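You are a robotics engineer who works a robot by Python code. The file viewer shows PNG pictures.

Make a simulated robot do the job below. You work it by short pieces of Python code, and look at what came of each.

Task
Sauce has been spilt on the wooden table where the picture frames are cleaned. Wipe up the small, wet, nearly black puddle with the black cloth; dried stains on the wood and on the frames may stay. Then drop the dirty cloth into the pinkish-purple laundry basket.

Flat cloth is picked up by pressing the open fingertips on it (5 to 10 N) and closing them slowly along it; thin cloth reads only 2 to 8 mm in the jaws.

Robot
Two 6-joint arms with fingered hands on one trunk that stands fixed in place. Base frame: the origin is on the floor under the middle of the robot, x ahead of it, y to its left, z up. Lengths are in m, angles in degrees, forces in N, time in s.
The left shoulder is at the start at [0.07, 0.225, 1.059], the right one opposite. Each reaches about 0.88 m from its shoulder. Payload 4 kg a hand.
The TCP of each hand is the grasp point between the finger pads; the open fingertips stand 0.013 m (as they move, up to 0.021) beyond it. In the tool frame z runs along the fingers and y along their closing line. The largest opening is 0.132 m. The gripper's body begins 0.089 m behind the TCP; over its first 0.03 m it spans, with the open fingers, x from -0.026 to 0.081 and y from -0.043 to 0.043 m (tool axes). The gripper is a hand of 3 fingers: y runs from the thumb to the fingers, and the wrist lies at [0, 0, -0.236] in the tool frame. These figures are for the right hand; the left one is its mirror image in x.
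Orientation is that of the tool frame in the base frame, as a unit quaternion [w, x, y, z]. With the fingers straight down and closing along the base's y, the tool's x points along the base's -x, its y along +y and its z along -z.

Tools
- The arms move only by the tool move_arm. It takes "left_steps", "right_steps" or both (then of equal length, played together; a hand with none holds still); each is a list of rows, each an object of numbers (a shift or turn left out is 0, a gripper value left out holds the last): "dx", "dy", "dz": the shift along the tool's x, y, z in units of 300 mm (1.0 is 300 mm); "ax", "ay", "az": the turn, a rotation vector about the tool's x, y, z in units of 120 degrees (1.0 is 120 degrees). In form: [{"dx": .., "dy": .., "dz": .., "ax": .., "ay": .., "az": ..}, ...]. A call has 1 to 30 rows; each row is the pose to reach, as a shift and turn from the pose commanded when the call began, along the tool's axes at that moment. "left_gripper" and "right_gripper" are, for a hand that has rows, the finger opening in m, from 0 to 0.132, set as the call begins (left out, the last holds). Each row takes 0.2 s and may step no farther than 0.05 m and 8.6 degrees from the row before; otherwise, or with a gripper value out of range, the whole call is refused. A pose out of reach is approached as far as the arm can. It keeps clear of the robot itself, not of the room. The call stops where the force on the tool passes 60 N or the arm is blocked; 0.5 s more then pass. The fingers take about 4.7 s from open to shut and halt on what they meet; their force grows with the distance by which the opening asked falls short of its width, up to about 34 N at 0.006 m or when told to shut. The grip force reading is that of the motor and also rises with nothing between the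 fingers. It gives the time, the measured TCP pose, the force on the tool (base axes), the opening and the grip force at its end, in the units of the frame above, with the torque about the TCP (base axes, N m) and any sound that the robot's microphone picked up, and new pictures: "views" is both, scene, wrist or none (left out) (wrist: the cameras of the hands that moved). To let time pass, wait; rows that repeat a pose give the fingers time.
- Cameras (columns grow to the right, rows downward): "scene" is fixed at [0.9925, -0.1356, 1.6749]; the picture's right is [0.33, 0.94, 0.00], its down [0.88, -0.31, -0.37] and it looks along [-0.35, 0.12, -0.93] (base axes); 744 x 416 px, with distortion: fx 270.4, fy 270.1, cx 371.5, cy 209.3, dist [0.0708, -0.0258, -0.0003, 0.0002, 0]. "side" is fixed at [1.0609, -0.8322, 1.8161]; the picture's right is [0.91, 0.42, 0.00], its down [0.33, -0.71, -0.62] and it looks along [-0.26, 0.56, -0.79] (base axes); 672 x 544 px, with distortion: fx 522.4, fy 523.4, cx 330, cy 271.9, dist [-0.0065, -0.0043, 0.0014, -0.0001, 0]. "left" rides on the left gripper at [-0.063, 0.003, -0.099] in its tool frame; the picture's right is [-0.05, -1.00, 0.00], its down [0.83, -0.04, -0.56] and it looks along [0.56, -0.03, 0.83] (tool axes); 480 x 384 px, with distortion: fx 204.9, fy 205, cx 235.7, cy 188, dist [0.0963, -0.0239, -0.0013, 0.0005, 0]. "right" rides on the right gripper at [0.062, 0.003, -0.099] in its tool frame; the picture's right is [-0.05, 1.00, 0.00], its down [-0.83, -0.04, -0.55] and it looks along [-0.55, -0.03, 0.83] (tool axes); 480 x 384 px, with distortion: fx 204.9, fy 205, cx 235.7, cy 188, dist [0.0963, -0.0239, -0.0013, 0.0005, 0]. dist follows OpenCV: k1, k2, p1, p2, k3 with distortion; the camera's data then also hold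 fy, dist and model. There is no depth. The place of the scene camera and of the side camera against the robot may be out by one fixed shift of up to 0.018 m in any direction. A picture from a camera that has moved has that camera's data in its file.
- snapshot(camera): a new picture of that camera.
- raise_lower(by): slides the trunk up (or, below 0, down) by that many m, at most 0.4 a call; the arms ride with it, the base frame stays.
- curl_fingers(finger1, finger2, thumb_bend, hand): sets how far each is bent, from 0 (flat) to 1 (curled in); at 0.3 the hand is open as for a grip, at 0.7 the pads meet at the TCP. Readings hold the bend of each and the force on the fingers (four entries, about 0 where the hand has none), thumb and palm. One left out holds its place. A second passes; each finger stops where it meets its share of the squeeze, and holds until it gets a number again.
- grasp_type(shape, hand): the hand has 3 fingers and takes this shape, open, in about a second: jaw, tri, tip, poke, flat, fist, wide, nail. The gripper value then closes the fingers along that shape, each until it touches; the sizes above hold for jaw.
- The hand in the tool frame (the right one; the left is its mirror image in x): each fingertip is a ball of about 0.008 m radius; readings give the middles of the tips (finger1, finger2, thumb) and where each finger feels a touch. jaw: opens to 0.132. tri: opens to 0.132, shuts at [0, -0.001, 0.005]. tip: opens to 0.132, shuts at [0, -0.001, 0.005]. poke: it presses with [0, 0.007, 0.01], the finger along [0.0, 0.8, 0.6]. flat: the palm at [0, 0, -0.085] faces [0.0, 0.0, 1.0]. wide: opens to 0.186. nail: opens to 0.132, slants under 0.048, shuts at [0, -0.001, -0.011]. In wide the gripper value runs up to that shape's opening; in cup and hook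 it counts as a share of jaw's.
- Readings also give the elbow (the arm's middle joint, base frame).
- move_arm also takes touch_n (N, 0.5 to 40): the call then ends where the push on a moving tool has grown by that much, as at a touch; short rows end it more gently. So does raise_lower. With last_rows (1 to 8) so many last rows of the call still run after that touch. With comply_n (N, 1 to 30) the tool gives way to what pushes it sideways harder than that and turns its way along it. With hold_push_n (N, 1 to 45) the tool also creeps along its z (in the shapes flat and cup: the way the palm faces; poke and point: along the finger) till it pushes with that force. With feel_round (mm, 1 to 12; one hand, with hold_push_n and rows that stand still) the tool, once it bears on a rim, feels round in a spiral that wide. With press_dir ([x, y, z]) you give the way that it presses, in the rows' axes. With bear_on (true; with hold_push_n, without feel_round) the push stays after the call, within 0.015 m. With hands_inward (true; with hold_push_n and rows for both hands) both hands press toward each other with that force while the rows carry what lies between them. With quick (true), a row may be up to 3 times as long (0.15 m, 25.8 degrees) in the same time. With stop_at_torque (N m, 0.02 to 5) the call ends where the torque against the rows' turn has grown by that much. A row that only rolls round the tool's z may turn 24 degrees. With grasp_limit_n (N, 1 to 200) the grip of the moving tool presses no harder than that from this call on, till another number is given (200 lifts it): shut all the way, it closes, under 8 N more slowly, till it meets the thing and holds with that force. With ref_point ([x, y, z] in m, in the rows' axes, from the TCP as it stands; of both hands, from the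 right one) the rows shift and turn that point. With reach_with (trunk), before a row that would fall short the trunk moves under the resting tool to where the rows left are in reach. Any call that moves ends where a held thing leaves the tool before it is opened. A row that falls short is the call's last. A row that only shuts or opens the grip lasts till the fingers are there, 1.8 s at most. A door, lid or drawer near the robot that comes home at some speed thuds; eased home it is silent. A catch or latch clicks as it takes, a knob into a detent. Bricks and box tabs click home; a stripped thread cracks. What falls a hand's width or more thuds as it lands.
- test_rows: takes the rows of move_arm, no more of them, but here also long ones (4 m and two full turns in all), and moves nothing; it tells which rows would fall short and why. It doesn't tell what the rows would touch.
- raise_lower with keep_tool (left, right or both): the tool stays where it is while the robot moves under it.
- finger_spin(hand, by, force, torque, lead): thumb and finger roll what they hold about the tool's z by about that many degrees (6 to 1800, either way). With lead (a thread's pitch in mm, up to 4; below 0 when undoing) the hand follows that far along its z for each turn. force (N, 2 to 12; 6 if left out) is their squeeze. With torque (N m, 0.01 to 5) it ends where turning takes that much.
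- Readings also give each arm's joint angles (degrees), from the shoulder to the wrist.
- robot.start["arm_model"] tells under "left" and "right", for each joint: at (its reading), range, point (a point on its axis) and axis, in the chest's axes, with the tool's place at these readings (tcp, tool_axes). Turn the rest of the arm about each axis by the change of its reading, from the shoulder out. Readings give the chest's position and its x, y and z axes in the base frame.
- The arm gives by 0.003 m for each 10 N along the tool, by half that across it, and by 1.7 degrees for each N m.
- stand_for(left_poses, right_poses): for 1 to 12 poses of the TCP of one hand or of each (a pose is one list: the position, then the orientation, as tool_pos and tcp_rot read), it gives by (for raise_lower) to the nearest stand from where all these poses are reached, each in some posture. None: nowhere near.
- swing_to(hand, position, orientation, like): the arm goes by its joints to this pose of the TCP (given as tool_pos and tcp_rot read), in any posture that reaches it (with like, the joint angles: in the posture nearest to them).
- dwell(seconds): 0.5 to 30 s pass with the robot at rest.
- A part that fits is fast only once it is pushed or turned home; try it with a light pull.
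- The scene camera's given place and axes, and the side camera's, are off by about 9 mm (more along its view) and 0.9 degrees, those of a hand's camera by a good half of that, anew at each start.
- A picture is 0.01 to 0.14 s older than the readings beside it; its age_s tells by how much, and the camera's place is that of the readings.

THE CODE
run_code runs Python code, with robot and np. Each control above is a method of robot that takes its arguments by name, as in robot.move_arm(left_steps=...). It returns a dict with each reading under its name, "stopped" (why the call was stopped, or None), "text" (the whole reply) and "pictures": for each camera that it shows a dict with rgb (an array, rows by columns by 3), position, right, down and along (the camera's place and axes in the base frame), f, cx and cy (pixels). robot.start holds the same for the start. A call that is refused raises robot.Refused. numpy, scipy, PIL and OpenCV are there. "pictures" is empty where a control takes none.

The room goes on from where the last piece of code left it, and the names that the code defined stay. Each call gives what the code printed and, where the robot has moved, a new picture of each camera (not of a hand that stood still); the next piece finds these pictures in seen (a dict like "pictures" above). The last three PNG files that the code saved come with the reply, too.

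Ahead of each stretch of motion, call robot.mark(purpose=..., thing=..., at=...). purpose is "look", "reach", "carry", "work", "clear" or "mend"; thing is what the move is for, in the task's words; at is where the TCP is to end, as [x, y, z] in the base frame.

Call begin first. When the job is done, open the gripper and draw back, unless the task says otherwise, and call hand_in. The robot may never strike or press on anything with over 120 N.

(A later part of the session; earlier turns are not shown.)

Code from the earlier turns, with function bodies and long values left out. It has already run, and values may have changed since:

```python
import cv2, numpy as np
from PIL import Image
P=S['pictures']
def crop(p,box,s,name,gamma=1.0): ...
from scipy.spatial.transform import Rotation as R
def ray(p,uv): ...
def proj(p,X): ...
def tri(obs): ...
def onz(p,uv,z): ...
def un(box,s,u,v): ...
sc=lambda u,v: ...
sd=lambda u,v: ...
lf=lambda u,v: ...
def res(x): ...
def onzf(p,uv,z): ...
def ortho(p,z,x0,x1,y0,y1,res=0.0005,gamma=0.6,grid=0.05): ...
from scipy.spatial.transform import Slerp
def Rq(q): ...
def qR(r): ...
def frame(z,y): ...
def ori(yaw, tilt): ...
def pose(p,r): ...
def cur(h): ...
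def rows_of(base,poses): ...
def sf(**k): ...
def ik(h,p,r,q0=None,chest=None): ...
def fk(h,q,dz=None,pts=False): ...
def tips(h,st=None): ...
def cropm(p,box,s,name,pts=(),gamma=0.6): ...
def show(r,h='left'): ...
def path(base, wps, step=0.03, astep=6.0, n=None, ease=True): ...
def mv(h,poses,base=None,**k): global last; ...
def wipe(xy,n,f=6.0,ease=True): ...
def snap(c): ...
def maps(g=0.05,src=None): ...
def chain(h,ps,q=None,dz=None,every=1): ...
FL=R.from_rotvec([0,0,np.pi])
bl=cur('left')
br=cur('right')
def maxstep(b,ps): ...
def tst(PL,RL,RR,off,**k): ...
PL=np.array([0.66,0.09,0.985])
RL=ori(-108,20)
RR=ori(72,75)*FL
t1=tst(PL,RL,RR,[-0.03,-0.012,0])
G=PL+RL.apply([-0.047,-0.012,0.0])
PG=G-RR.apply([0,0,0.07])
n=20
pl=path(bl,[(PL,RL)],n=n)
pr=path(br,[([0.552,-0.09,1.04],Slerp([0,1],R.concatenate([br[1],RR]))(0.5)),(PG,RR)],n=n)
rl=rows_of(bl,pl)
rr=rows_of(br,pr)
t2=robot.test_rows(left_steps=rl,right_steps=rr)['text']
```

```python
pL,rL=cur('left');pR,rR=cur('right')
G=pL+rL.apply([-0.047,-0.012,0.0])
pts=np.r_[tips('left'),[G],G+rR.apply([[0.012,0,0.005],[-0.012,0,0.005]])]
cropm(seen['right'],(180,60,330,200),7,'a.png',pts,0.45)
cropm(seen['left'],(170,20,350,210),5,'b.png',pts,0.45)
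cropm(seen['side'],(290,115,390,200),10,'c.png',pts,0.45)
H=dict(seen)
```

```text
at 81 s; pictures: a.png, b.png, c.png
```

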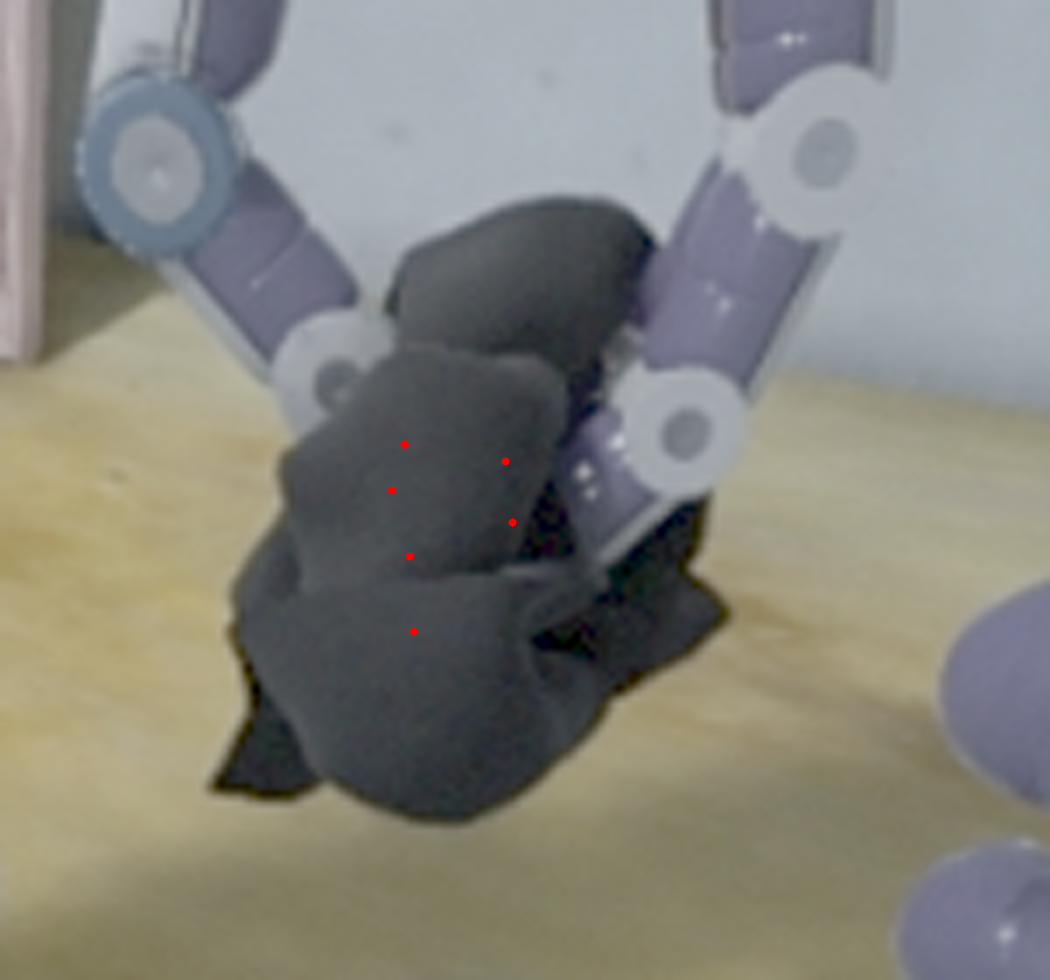

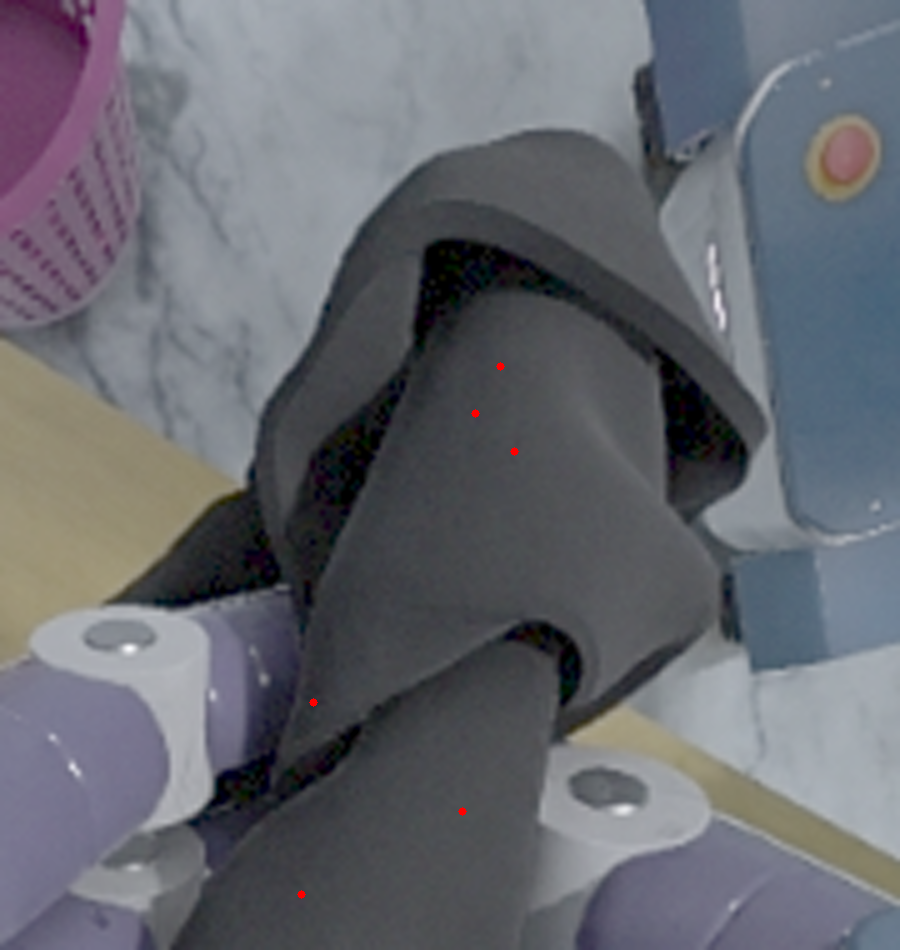

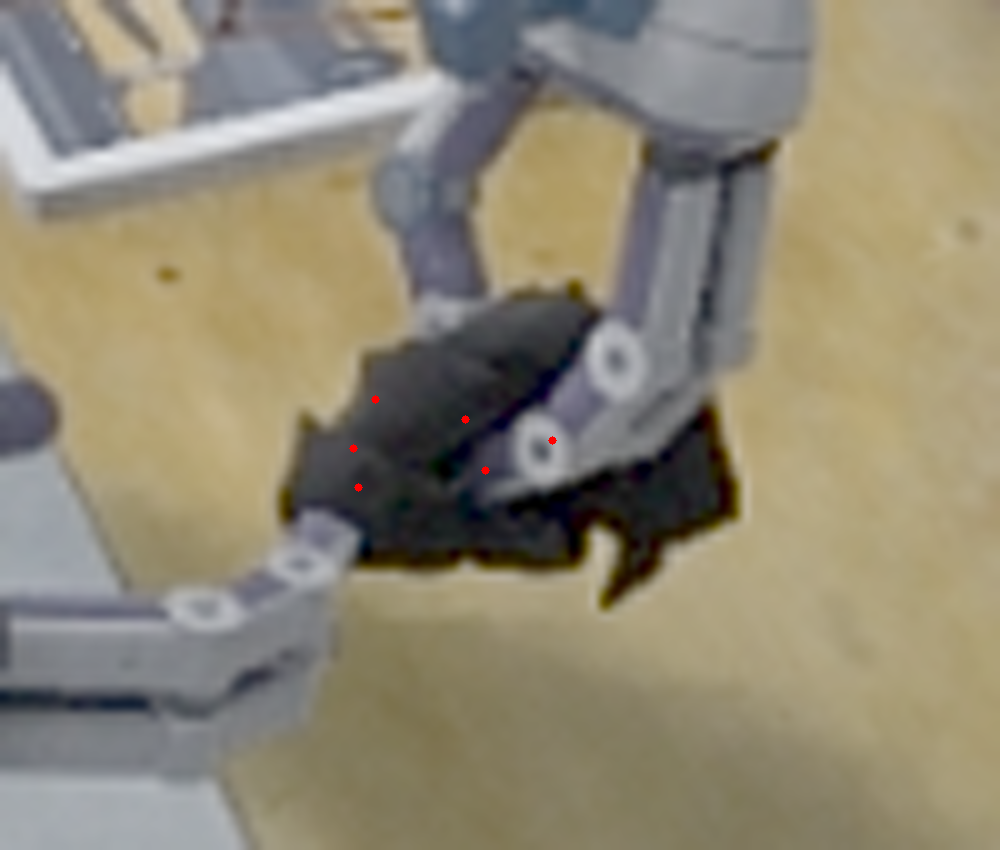

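```python
rg_=lambda u,v:(H['right'],un((180,60),7,u,v));lf_=lambda u,v:(H['left'],un((170,20),5,u,v))
for nm,a,b_ in (('rim top',(500,570),(430,205)),('corner',(285,465),(715,590)),('rimcorner',(240,605),(765,430)),('bottom',(420,790),(560,130)),('f1 joint',(686,433),(120,635)),('th joint',(338,385),(608,792))):
    X,e=tri([rg_(*a),lf_(*b_)]);print(nm,rL.inv().apply(X-pL).round(4),e)
```

```text
rim top [-0.0582 -0.0031 -0.0011] [0.0016, 0.0016]
corner [-0.0316 -0.0296 -0.0091] [0.0021, 0.0021]
rimcorner [-0.0414 -0.0362  0.0061] [0.0021, 0.0021]
bottom [-0.0632 -0.015   0.0236] [0.0033, 0.0033]
f1 joint [-0.0248  0.0231 -0.0081] [0.0021, 0.0021]
th joint [-0.0147 -0.0227 -0.0157] [0.0018, 0.0018]
at 81 s; pictures: none, as the robot has not moved
```

```python
G=pL+rL.apply([-0.044,-0.012,0.008])
ps=path(cur('right'),[(G,rR)],n=6)
t=robot.test_rows(right_steps=rows_of(cur('right'),ps))['text'];print(t)
if t.startswith('every'):
    robot.mark(purpose='reach',thing='dirty cloth',at=G.tolist())
    r=mv('right',ps,views='wrist');show(r,'right');print(r['left_contact_force'])
    print(rL.inv().apply(tips('right')-cur('left')[0]).round(4))
    cropm(r['pictures']['right'],(100,40,400,280),3.5,'a.png',(),0.5)
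    if r['stopped'] is None and np.linalg.norm(r['right_contact_force'])<4:
        last=r=robot.move_arm(right_steps=[{'dz':0.0}]*2,right_gripper=0.0)
        show(r,'right');print(r['left_contact_force'],r['left_grip_width'])
```

```text
every row is in reach
right fingertips at the last pose, as now bent (base frame): [[0.68, 0.046, 1.003], [0.678, 0.04, 0.98], [0.591, 0.071, 0.991]]
stopped: None t 83.0
  right tool_pos [0.6355, 0.0521, 0.9924]
  right tcp_rot [-0.359, 0.641, 0.466, 0.493]
  right contact_force [-0.1, 0.4, 0.1]
  right grip_width 0.0745
  right grip_force 0.0
  right finger forces [0.1, 0.0, 0.0, 0.0, 0.0, 0.0]
  right fingertips [[0.0118, 0.0449, 0.0055], [-0.0121, 0.0452, 0.005], [-0.0001, -0.0475, 0.0043]]
  right joint angles [137.9, -10.5, 0.0, 94.6, 103.4, -67.8, -45.8]
  chest [0.0214, 0.0002, 1.0582]
[-0.7, -0.5, -0.1]
[[-0.0411  0.033  -0.0049]
 [-0.0393  0.0334  0.019 ]
 [-0.0411 -0.0593  0.0075]]
stopped: None t 87.0
  right tool_pos [0.6357, 0.0518, 0.9925]
  right tcp_rot [-0.359, 0.641, 0.466, 0.493]
  right contact_force [-0.2, -0.1, 0.5]
  right grip_width 0.0
  right grip_force 34.0
  right finger forces [0.1, 0.0, 0.0, 0.0, 0.1, 0.0]
  right fingertips [[0.0123, 0.0054, 0.0045], [-0.0118, 0.0078, 0.0059], [0.0005, -0.008, 0.0034]]
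  right joint angles [137.9, -10.5, 0.0, 94.6, 103.4, -67.8, -45.9]
  chest [0.0213, -0.0, 1.0582]
[0.4, -1.1, 0.1] 0.0078
at 87 s; pictures: scene, right, side, a.png
```

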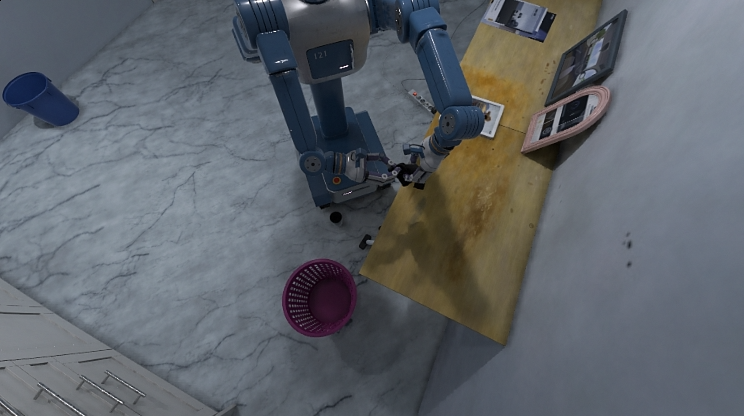

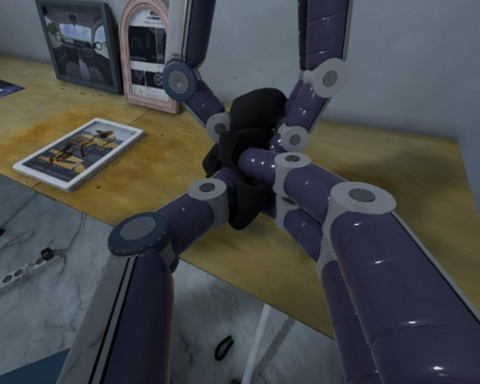

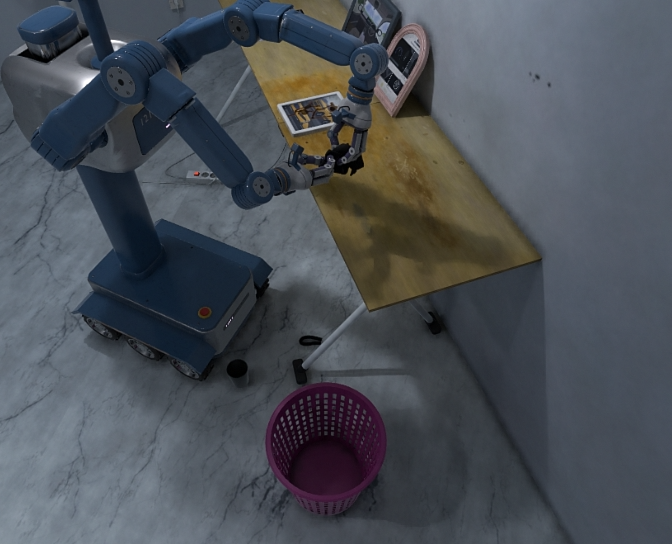

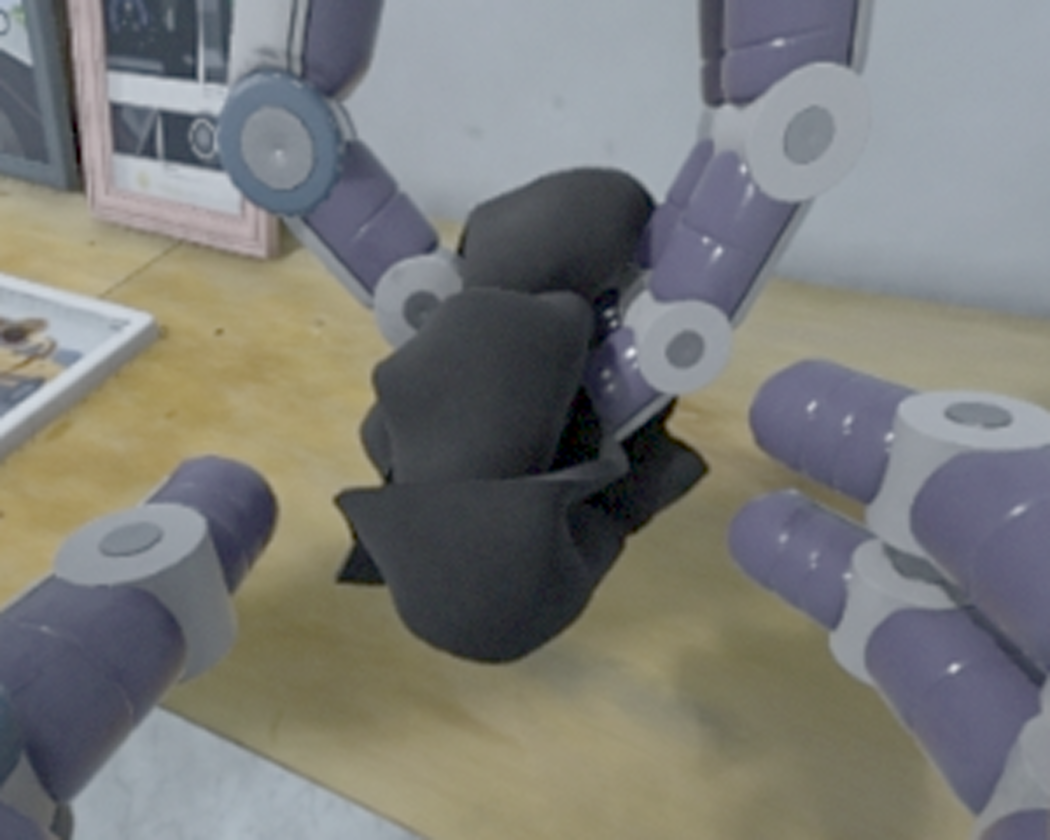

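```python
print(r['text'])
a=snap('left');b=snap('right')
cropm(b,(170,90,330,250),6,'a.png',(),0.45)
cropm(a,(120,0,400,240),4,'b.png',(),0.45)
```

```text
t: 87.0
left_tool_pos: [0.6607, 0.0913, 0.9839]
left_tcp_rot: [0.099, 0.799, 0.576, -0.14]
left_contact_force: [0.4, -1.1, 0.1]
left_mean force: [-0.04, -0.22, -0.26]
left_torque: [0.04, -0.05, 0.05]
left_grip_width: 0.0078
left_grip_force: 33.6
left_shape: jaw
left_bend: [0.71, 0.73, 0.65]
left_finger forces: [0.1, 0.0, 0.1, 0.0, 0.0, 0.0]
left_fingertips: [[-0.012, 0.003, 0.0053], [0.0119, 0.0035, 0.0017], [-0.0003, -0.0147, 0.0025]]
left_joint angles: [127.0, -5.8, 0.0, 43.6, 22.5, -87.3, -15.9]
left_elbow: [0.3417, 0.1914, 1.2265]
right_tool_pos: [0.6357, 0.0518, 0.9925]
right_tcp_rot: [-0.359, 0.641, 0.466, 0.493]
right_contact_force: [-0.2, -0.1, 0.5]
right_mean force: [-0.12, 0.11, 0.03]
right_torque: [-0.03, 0.01, 0.02]
right_grip_width: 0.0
right_grip_force: 34.0
right_shape: jaw
right_bend: [0.71, 0.7, 0.7]
right_finger forces: [0.1, 0.0, 0.0, 0.0, 0.1, 0.0]
right_fingertips: [[0.0123, 0.0054, 0.0045], [-0.0118, 0.0078, 0.0059], [0.0005, -0.008, 0.0034]]
right_joint angles: [137.9, -10.5, 0.0, 94.6, 103.4, -67.8, -45.9]
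right_elbow: [0.3067, -0.1671, 1.2743]
right joints allow a turn about the tool's z of: [210.0, -130.0]
trunk travel left (down, up): [-0.592, 0.248]
chest position: [0.0213, -0.0, 1.0582]
chest axes: [[0.9998, 0.0, -0.0193], [0.0, 1.0, 0.0], [0.0193, 0.0, 0.9998]]
at 87 s; pictures: a.png, b.png
```

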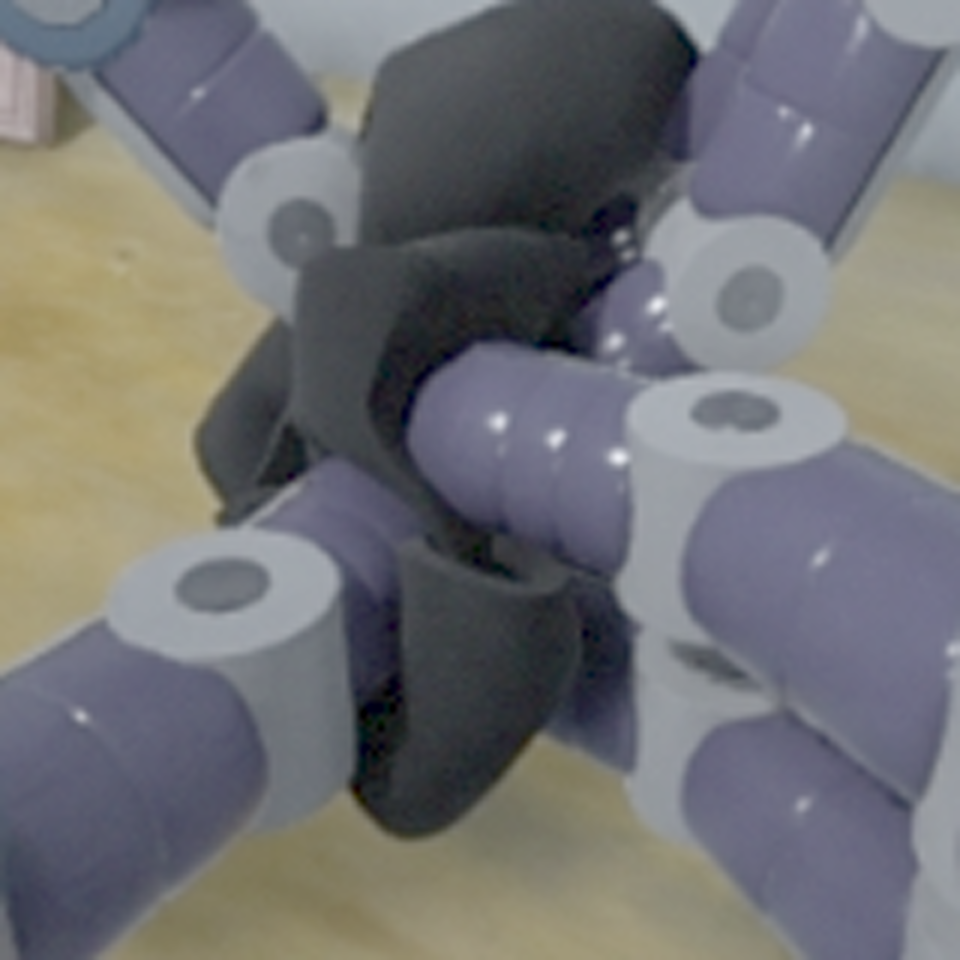

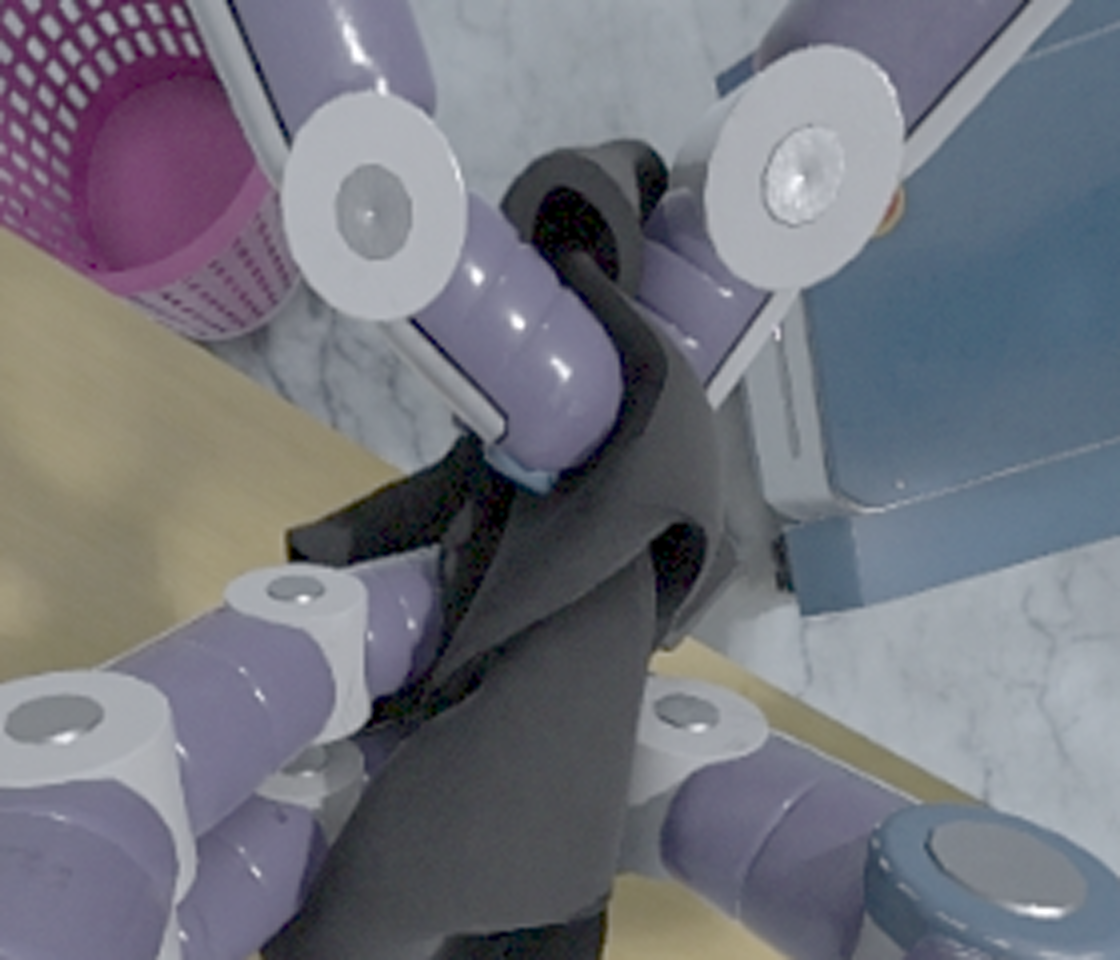

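```python
pR,rR=cur('right')
robot.mark(purpose='work',thing='dirty cloth',at=(pR-rR.apply([0,0,0.007])).tolist())
last=r=robot.move_arm(right_steps=[{'dz':-d/0.3} for d in (0.0015,0.003,0.0045,0.006,0.007,0.007,0.007)],touch_n=2.5,views='wrist')
show(r,'right');print(r.get('right_mean force'),r.get('left_mean force'),r['left_contact_force'])
a=snap('left')
cropm(a,(120,0,400,240),4,'b.png',(),0.45)
```

```text
stopped: stopped in row 7 (right hand): the force on the tool changed by as much as was asked; the commanded pose now lies on the row's line, as far along as the tool got t 88.9
  right tool_pos [0.6334, 0.047, 0.9938]
  right tcp_rot [-0.358, 0.641, 0.466, 0.493]
  right contact_force [0.6, 1.9, 0.0]
  right grip_width 0.0
  right grip_force 33.9
  right finger forces [0.0, 0.0, 0.0, 0.0, 0.0, 0.1]
  right fingertips [[0.0123, 0.0054, 0.0045], [-0.0118, 0.0078, 0.0059], [0.0005, -0.008, 0.0034]]
  right joint angles [138.3, -9.7, 0.0, 95.1, 102.6, -67.9, -46.1]
  chest [0.0214, -0.0, 1.0582]
[1.93, 2.43, -0.3] [-1.21, -2.92, -0.42] [-0.9, -2.1, 0.1]
at 89 s; pictures: scene, right, side, b.png
```

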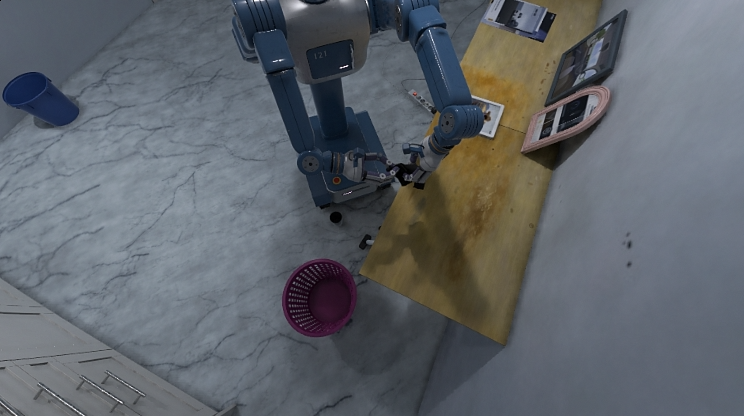

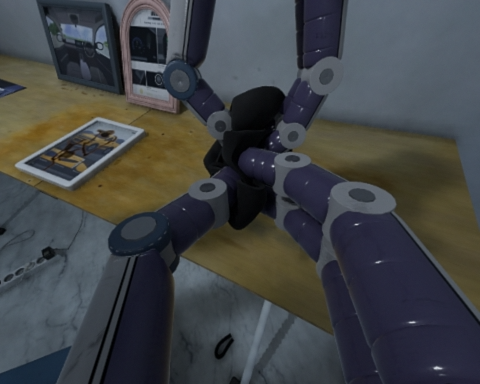

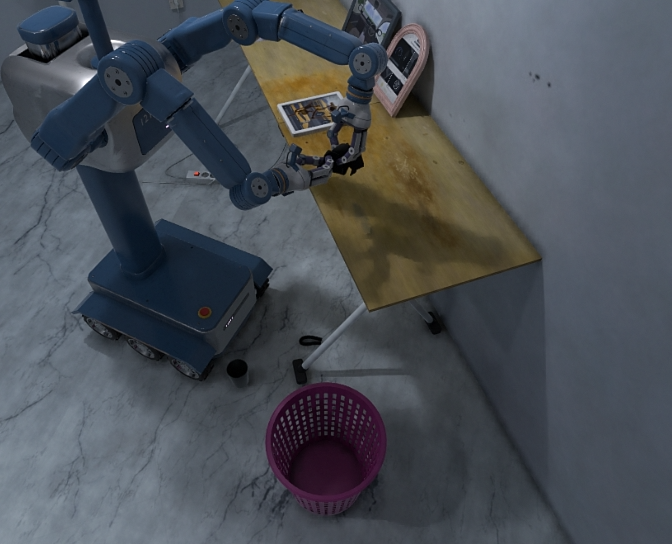

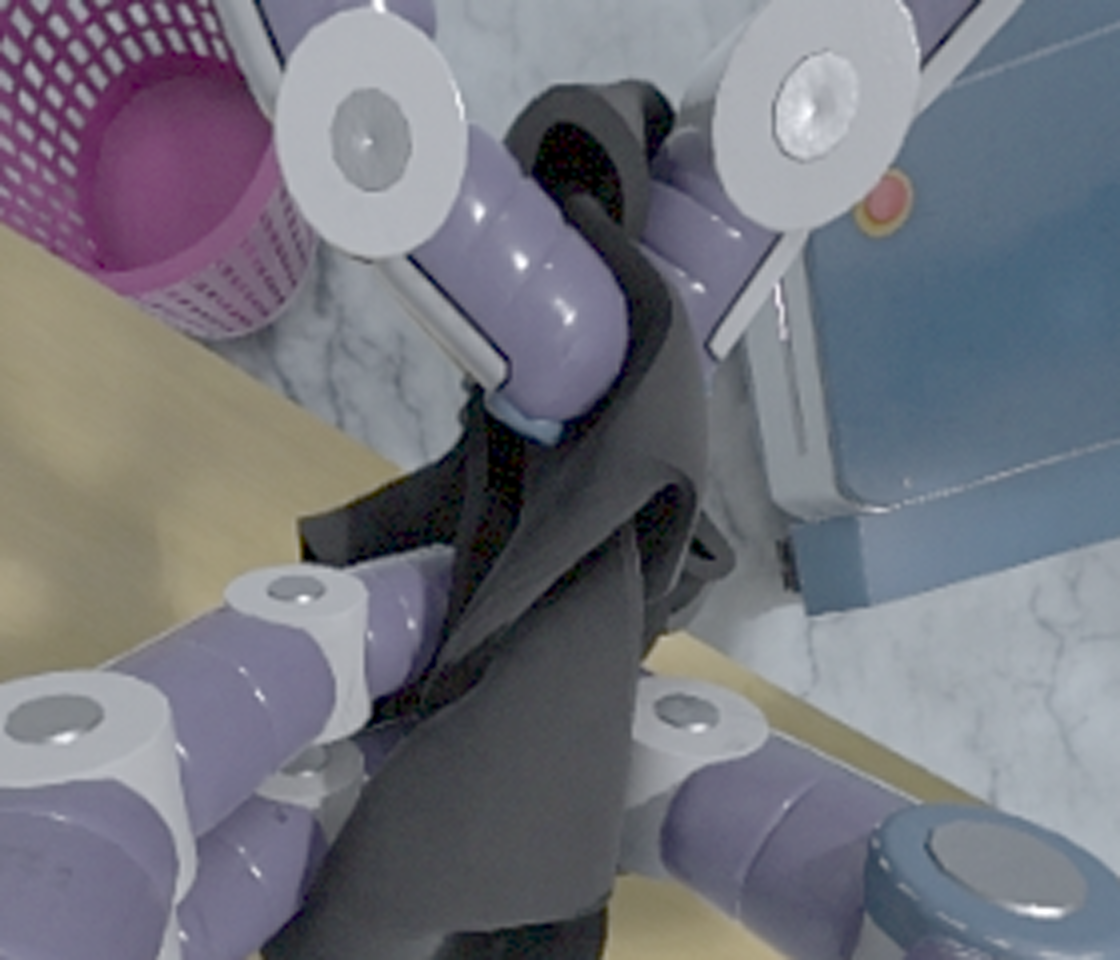

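```python
robot.mark(purpose='clear',thing='dirty cloth',at=[0.6,0.22,1.04])
last=r=robot.move_arm(left_steps=[{'dz':0.0}],left_gripper=0.1)
show(r);print(r['right_grip_width'],r['right_contact_force'])
b=snap('right')
cropm(b,(60,0,420,340),3,'a.png',(),0.5)
```

```text
stopped: None t 90.2
  left tool_pos [0.661, 0.0917, 0.9848]
  left tcp_rot [0.102, 0.799, 0.576, -0.137]
  left contact_force [0.9, -0.2, -0.3]
  left grip_width 0.0992
  left grip_force 0.1
  left finger forces [0.0, 0.0, 0.0, 0.0, 0.0, 0.0]
  left fingertips [[-0.0117, 0.0582, 0.0057], [0.0119, 0.0573, 0.0049], [0.0005, -0.059, 0.0036]]
  left joint angles [127.4, -5.9, 0.0, 44.3, 22.6, -86.8, -16.1]
  chest [0.0213, -0.0, 1.0582]
0.0 [0.1, 0.2, -0.3]
at 91 s; pictures: scene, left, side, a.png
```

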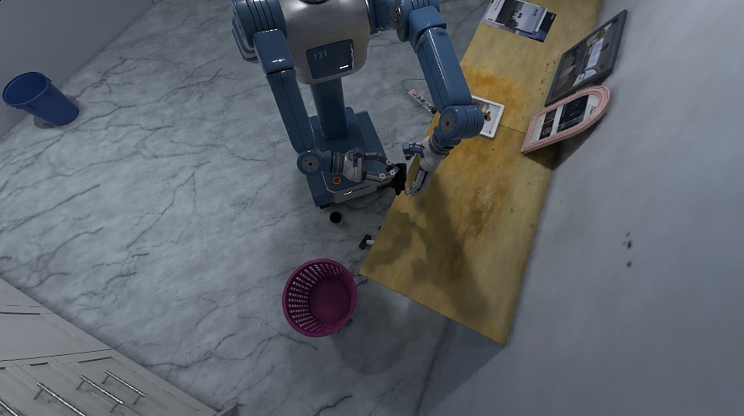

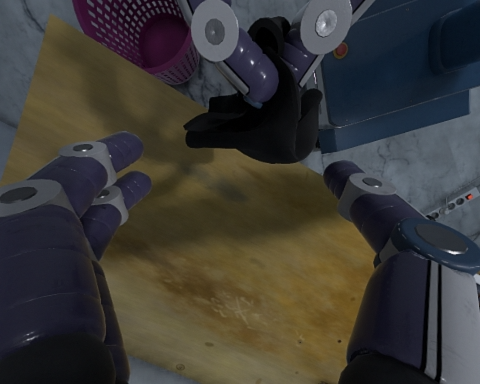

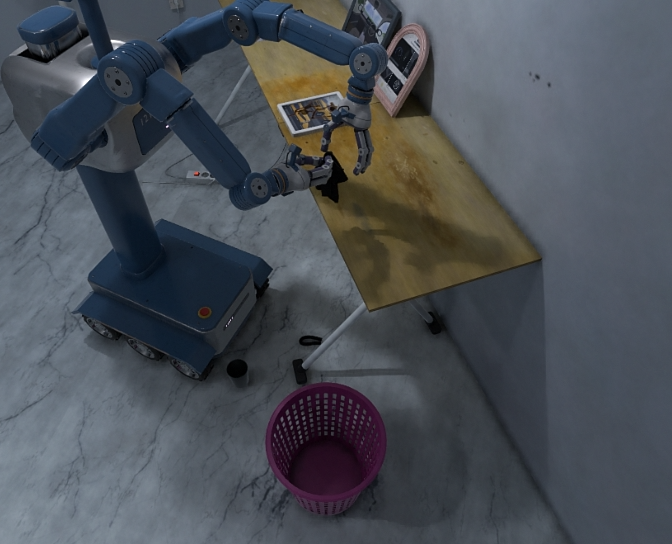

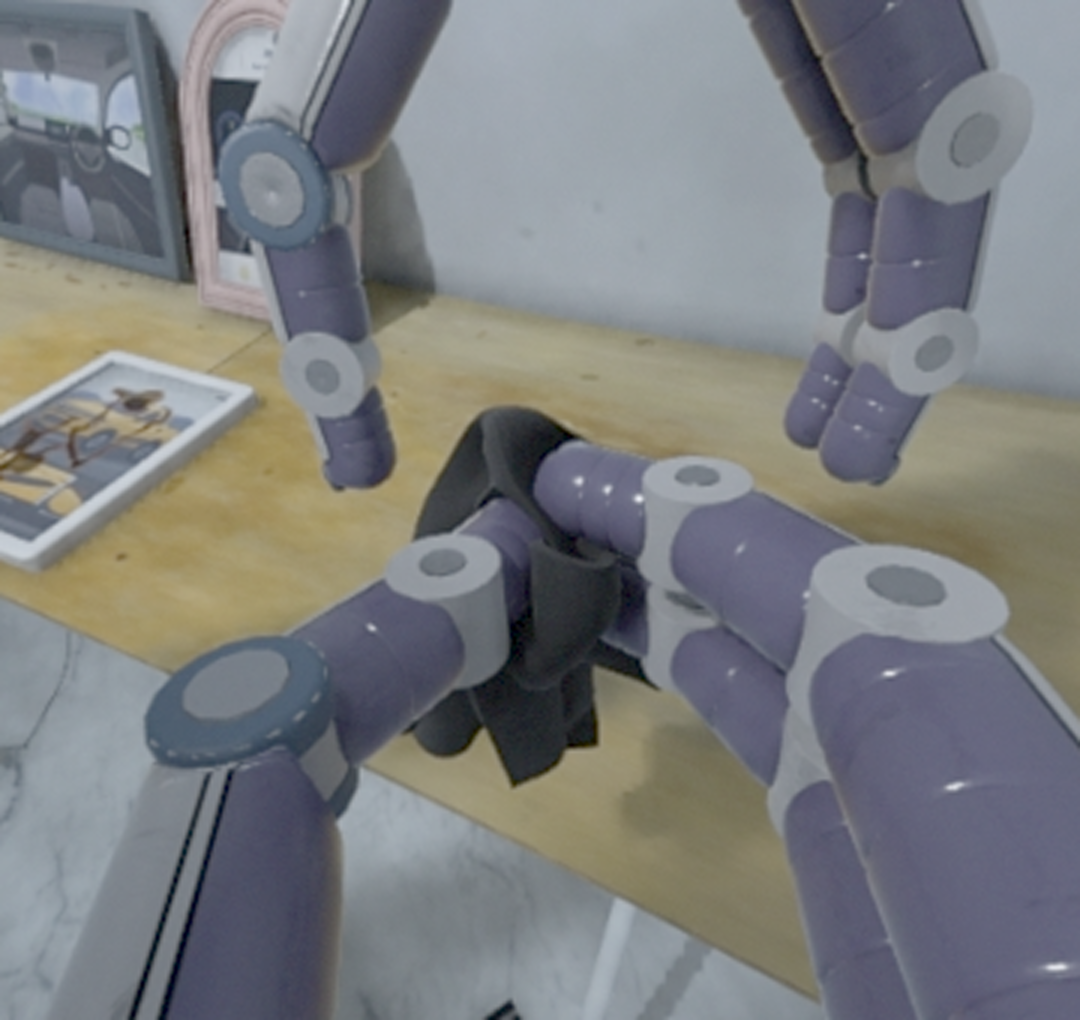

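```python
cropm(seen['left'],(90,80,350,300),4,'a.png',(),0.55)
bl=cur('left');br=cur('right')
B=np.array([0.812,-0.335,0.73]);RB=ori(18,60)*FL
n=26
pr=path(br,[([0.645,-0.06,0.995],ori(58,73)*FL),([0.745,-0.255,0.925],ori(32,66)*FL),(B,RB)],n=n)
pl=path(bl,[([0.615,0.2,1.04],ori(-100,20))],n=12);pl+=pl[-1:]*(n-12)
print(maxstep(br,pr),maxstep(bl,pl))
chain('right',pr,every=3);chain('left',pl[:12],every=4)
print(robot.test_rows(left_steps=rows_of(bl,pl),right_steps=rows_of(br,pr))['text'])
```

```text
(np.float64(0.029031079008905846), np.float64(3.133165673192535)) (np.float64(0.013463219590261555), np.float64(0.8684392328287793))
   [0.633 0.033 0.994] [139.3  -8.    0.   97.2 102.4 -66.9 -47. ] 0.0
   [ 0.638 -0.016  0.995] [142.2  -1.    0.  102.3 101.  -61.6 -49.9] 0.0
   [ 0.649 -0.077  0.994] [144.9   8.4   0.  105.6  98.7 -53.3 -52. ] 0.0
   [ 0.678 -0.149  0.98 ] [143.8  18.1   0.  102.5  94.  -44.3 -50.9] 0.0
   [ 0.72  -0.218  0.951] [138.5  23.5   0.   95.   92.8 -37.9 -49.3] 0.0
   [ 0.753 -0.266  0.914] [132.   24.4   0.   87.8  96.9 -33.9 -49.7] 0.0
   [ 0.777 -0.3    0.86 ] [122.4  23.9   0.   78.9 100.1 -33.4 -49. ] 0.0
   [ 0.796 -0.322  0.798] [111.4  22.1   0.   68.9 105.  -33.3 -48.4] 0.0
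   [ 0.809 -0.333  0.744] [101.5  20.    0.   59.1 108.7 -32.5 -46.6] 0.0
   [ 0.812 -0.335  0.73 ] [ 98.8  19.3   0.   56.3 109.5 -32.  -45.8] 0.0
   [0.659 0.097 0.988] [128.2  -5.2   0.   45.4  22.4 -86.7 -16.3] 0.0
   [0.643 0.135 1.007] [134.5  -1.4   0.   53.7  20.3 -84.9 -16.9] 0.0
   [0.624 0.178 1.029] [140.3   3.6   0.   59.9  16.7 -84.4 -16.3] 0.0
   [0.615 0.2   1.04 ] [142.9   6.3   0.   62.1  14.5 -84.6 -15.7] 0.0
every row is in reach
left fingertips at the last pose, as now bent (base frame): [[0.668, 0.176, 1.04], [0.672, 0.198, 1.032], [0.555, 0.207, 1.036]]
right fingertips at the last pose, as now bent (base frame): [[0.824, -0.337, 0.739], [0.814, -0.342, 0.718], [0.813, -0.327, 0.729]]
at 94 s; pictures: scene, side, a.png
```

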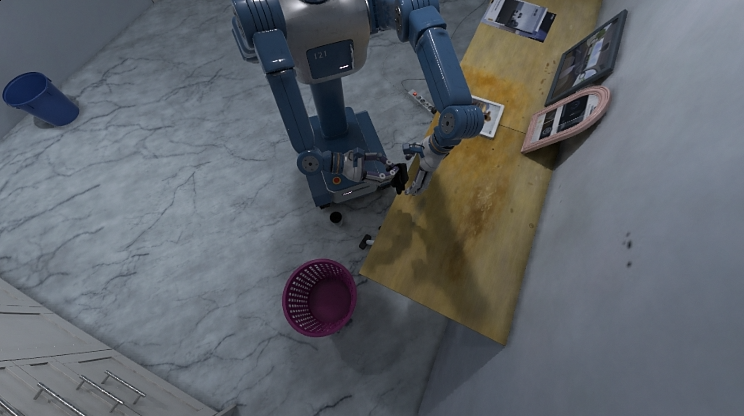

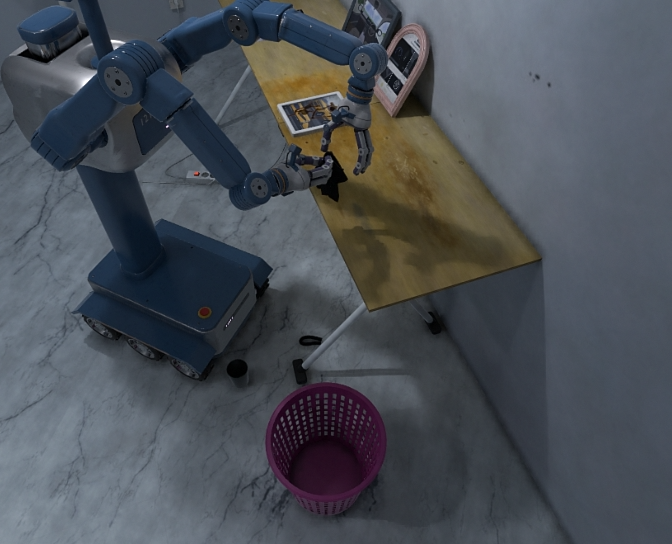

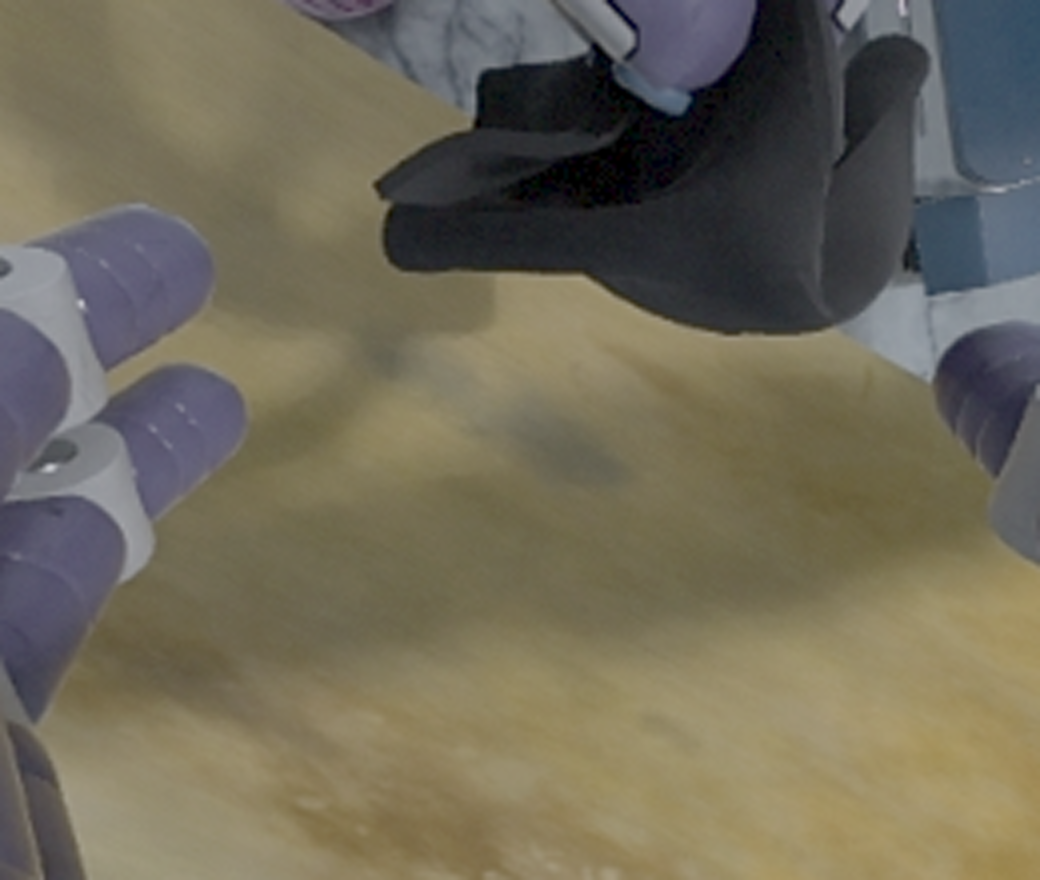

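```python
robot.mark(purpose='carry',thing='dirty cloth',at=B.tolist())
last=r=robot.move_arm(left_steps=rows_of(bl,pl),right_steps=rows_of(br,pr))
show(r,'right');print(r['left_tool_pos'],r['left_elbow'],r['right_elbow'])
```

```text
stopped: None t 99.8
  right tool_pos [0.8117, -0.3348, 0.733]
  right tcp_rot [-0.081, 0.857, 0.138, 0.49]
  right contact_force [0.4, -0.9, -0.5]
  right grip_width 0.0
  right grip_force 34.1
  right finger forces [0.0, 0.0, 0.1, 0.0, 0.0, 0.0]
  right fingertips [[0.0123, 0.0054, 0.0045], [-0.012, 0.0084, 0.0067], [0.0, -0.0073, 0.0045]]
  right joint angles [99.2, 19.4, 0.0, 56.3, 107.9, -31.9, -44.5]
  chest [0.0215, -0.0001, 1.0582]
[0.6144, 0.1981, 1.0414] [0.285, 0.2607, 1.3004] [0.3729, -0.3343, 1.0777]
at 100 s; pictures: scene, right, left, side
```

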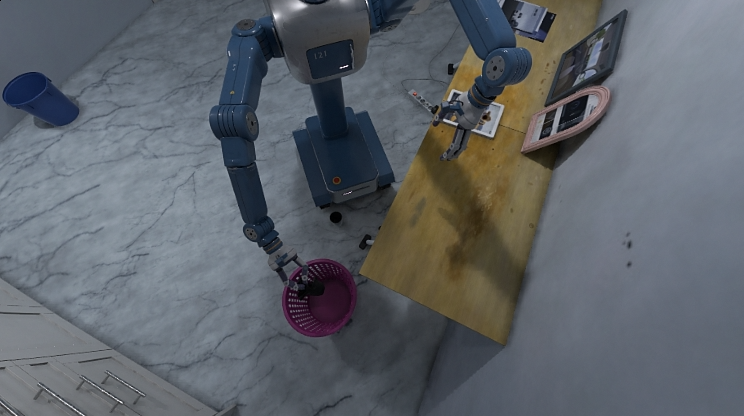

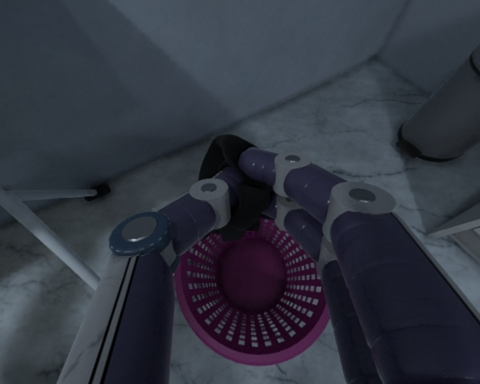

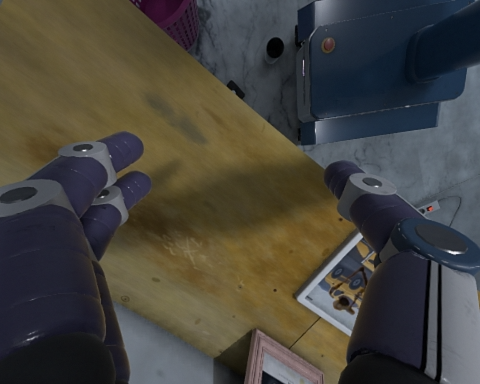

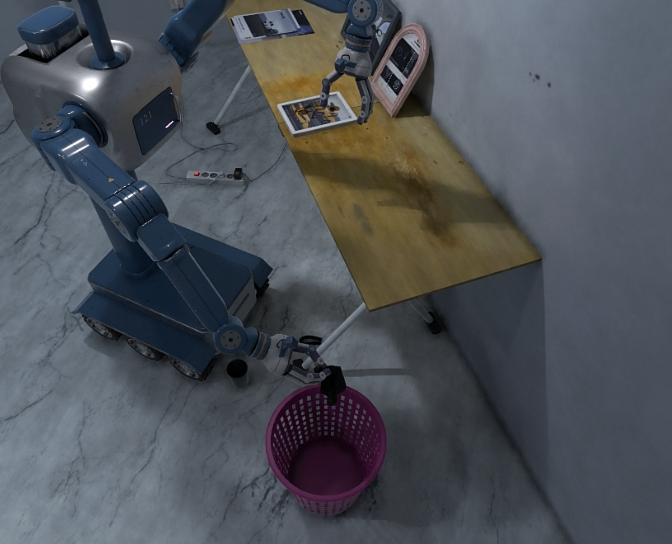

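```python
print('basket floor centre',onz(seen['right'],(250,274),0.01))
print('cloth low',tri([(seen['scene'],(319,288)),(seen['side'],(334,398))]))
A=np.concatenate([ortho(p,0.751,0.58,0.86,-0.02,0.28,res=0.0005,gamma=0.55,grid=0) for p in (P['side'],seen['side'])],1)
Bm=np.concatenate([ortho(p,0.751,0.58,0.86,-0.02,0.28,res=0.0005,gamma=0.55,grid=0) for p in (P['scene'],seen['scene'])],1)
Image.fromarray(np.concatenate([A,Bm],0)).save('a.png')
Image.fromarray(ortho(seen['left'],0.751,0.58,0.86,-0.02,0.28,res=0.0003,gamma=0.55,grid=0)).save('b.png')
```

```text
basket floor centre [ 0.8113 -0.3532  0.01  ]
cloth low (array([ 0.8237, -0.2991,  0.5446]), [0.0003, 0.0003])
at 100 s; pictures: a.png, b.png
```

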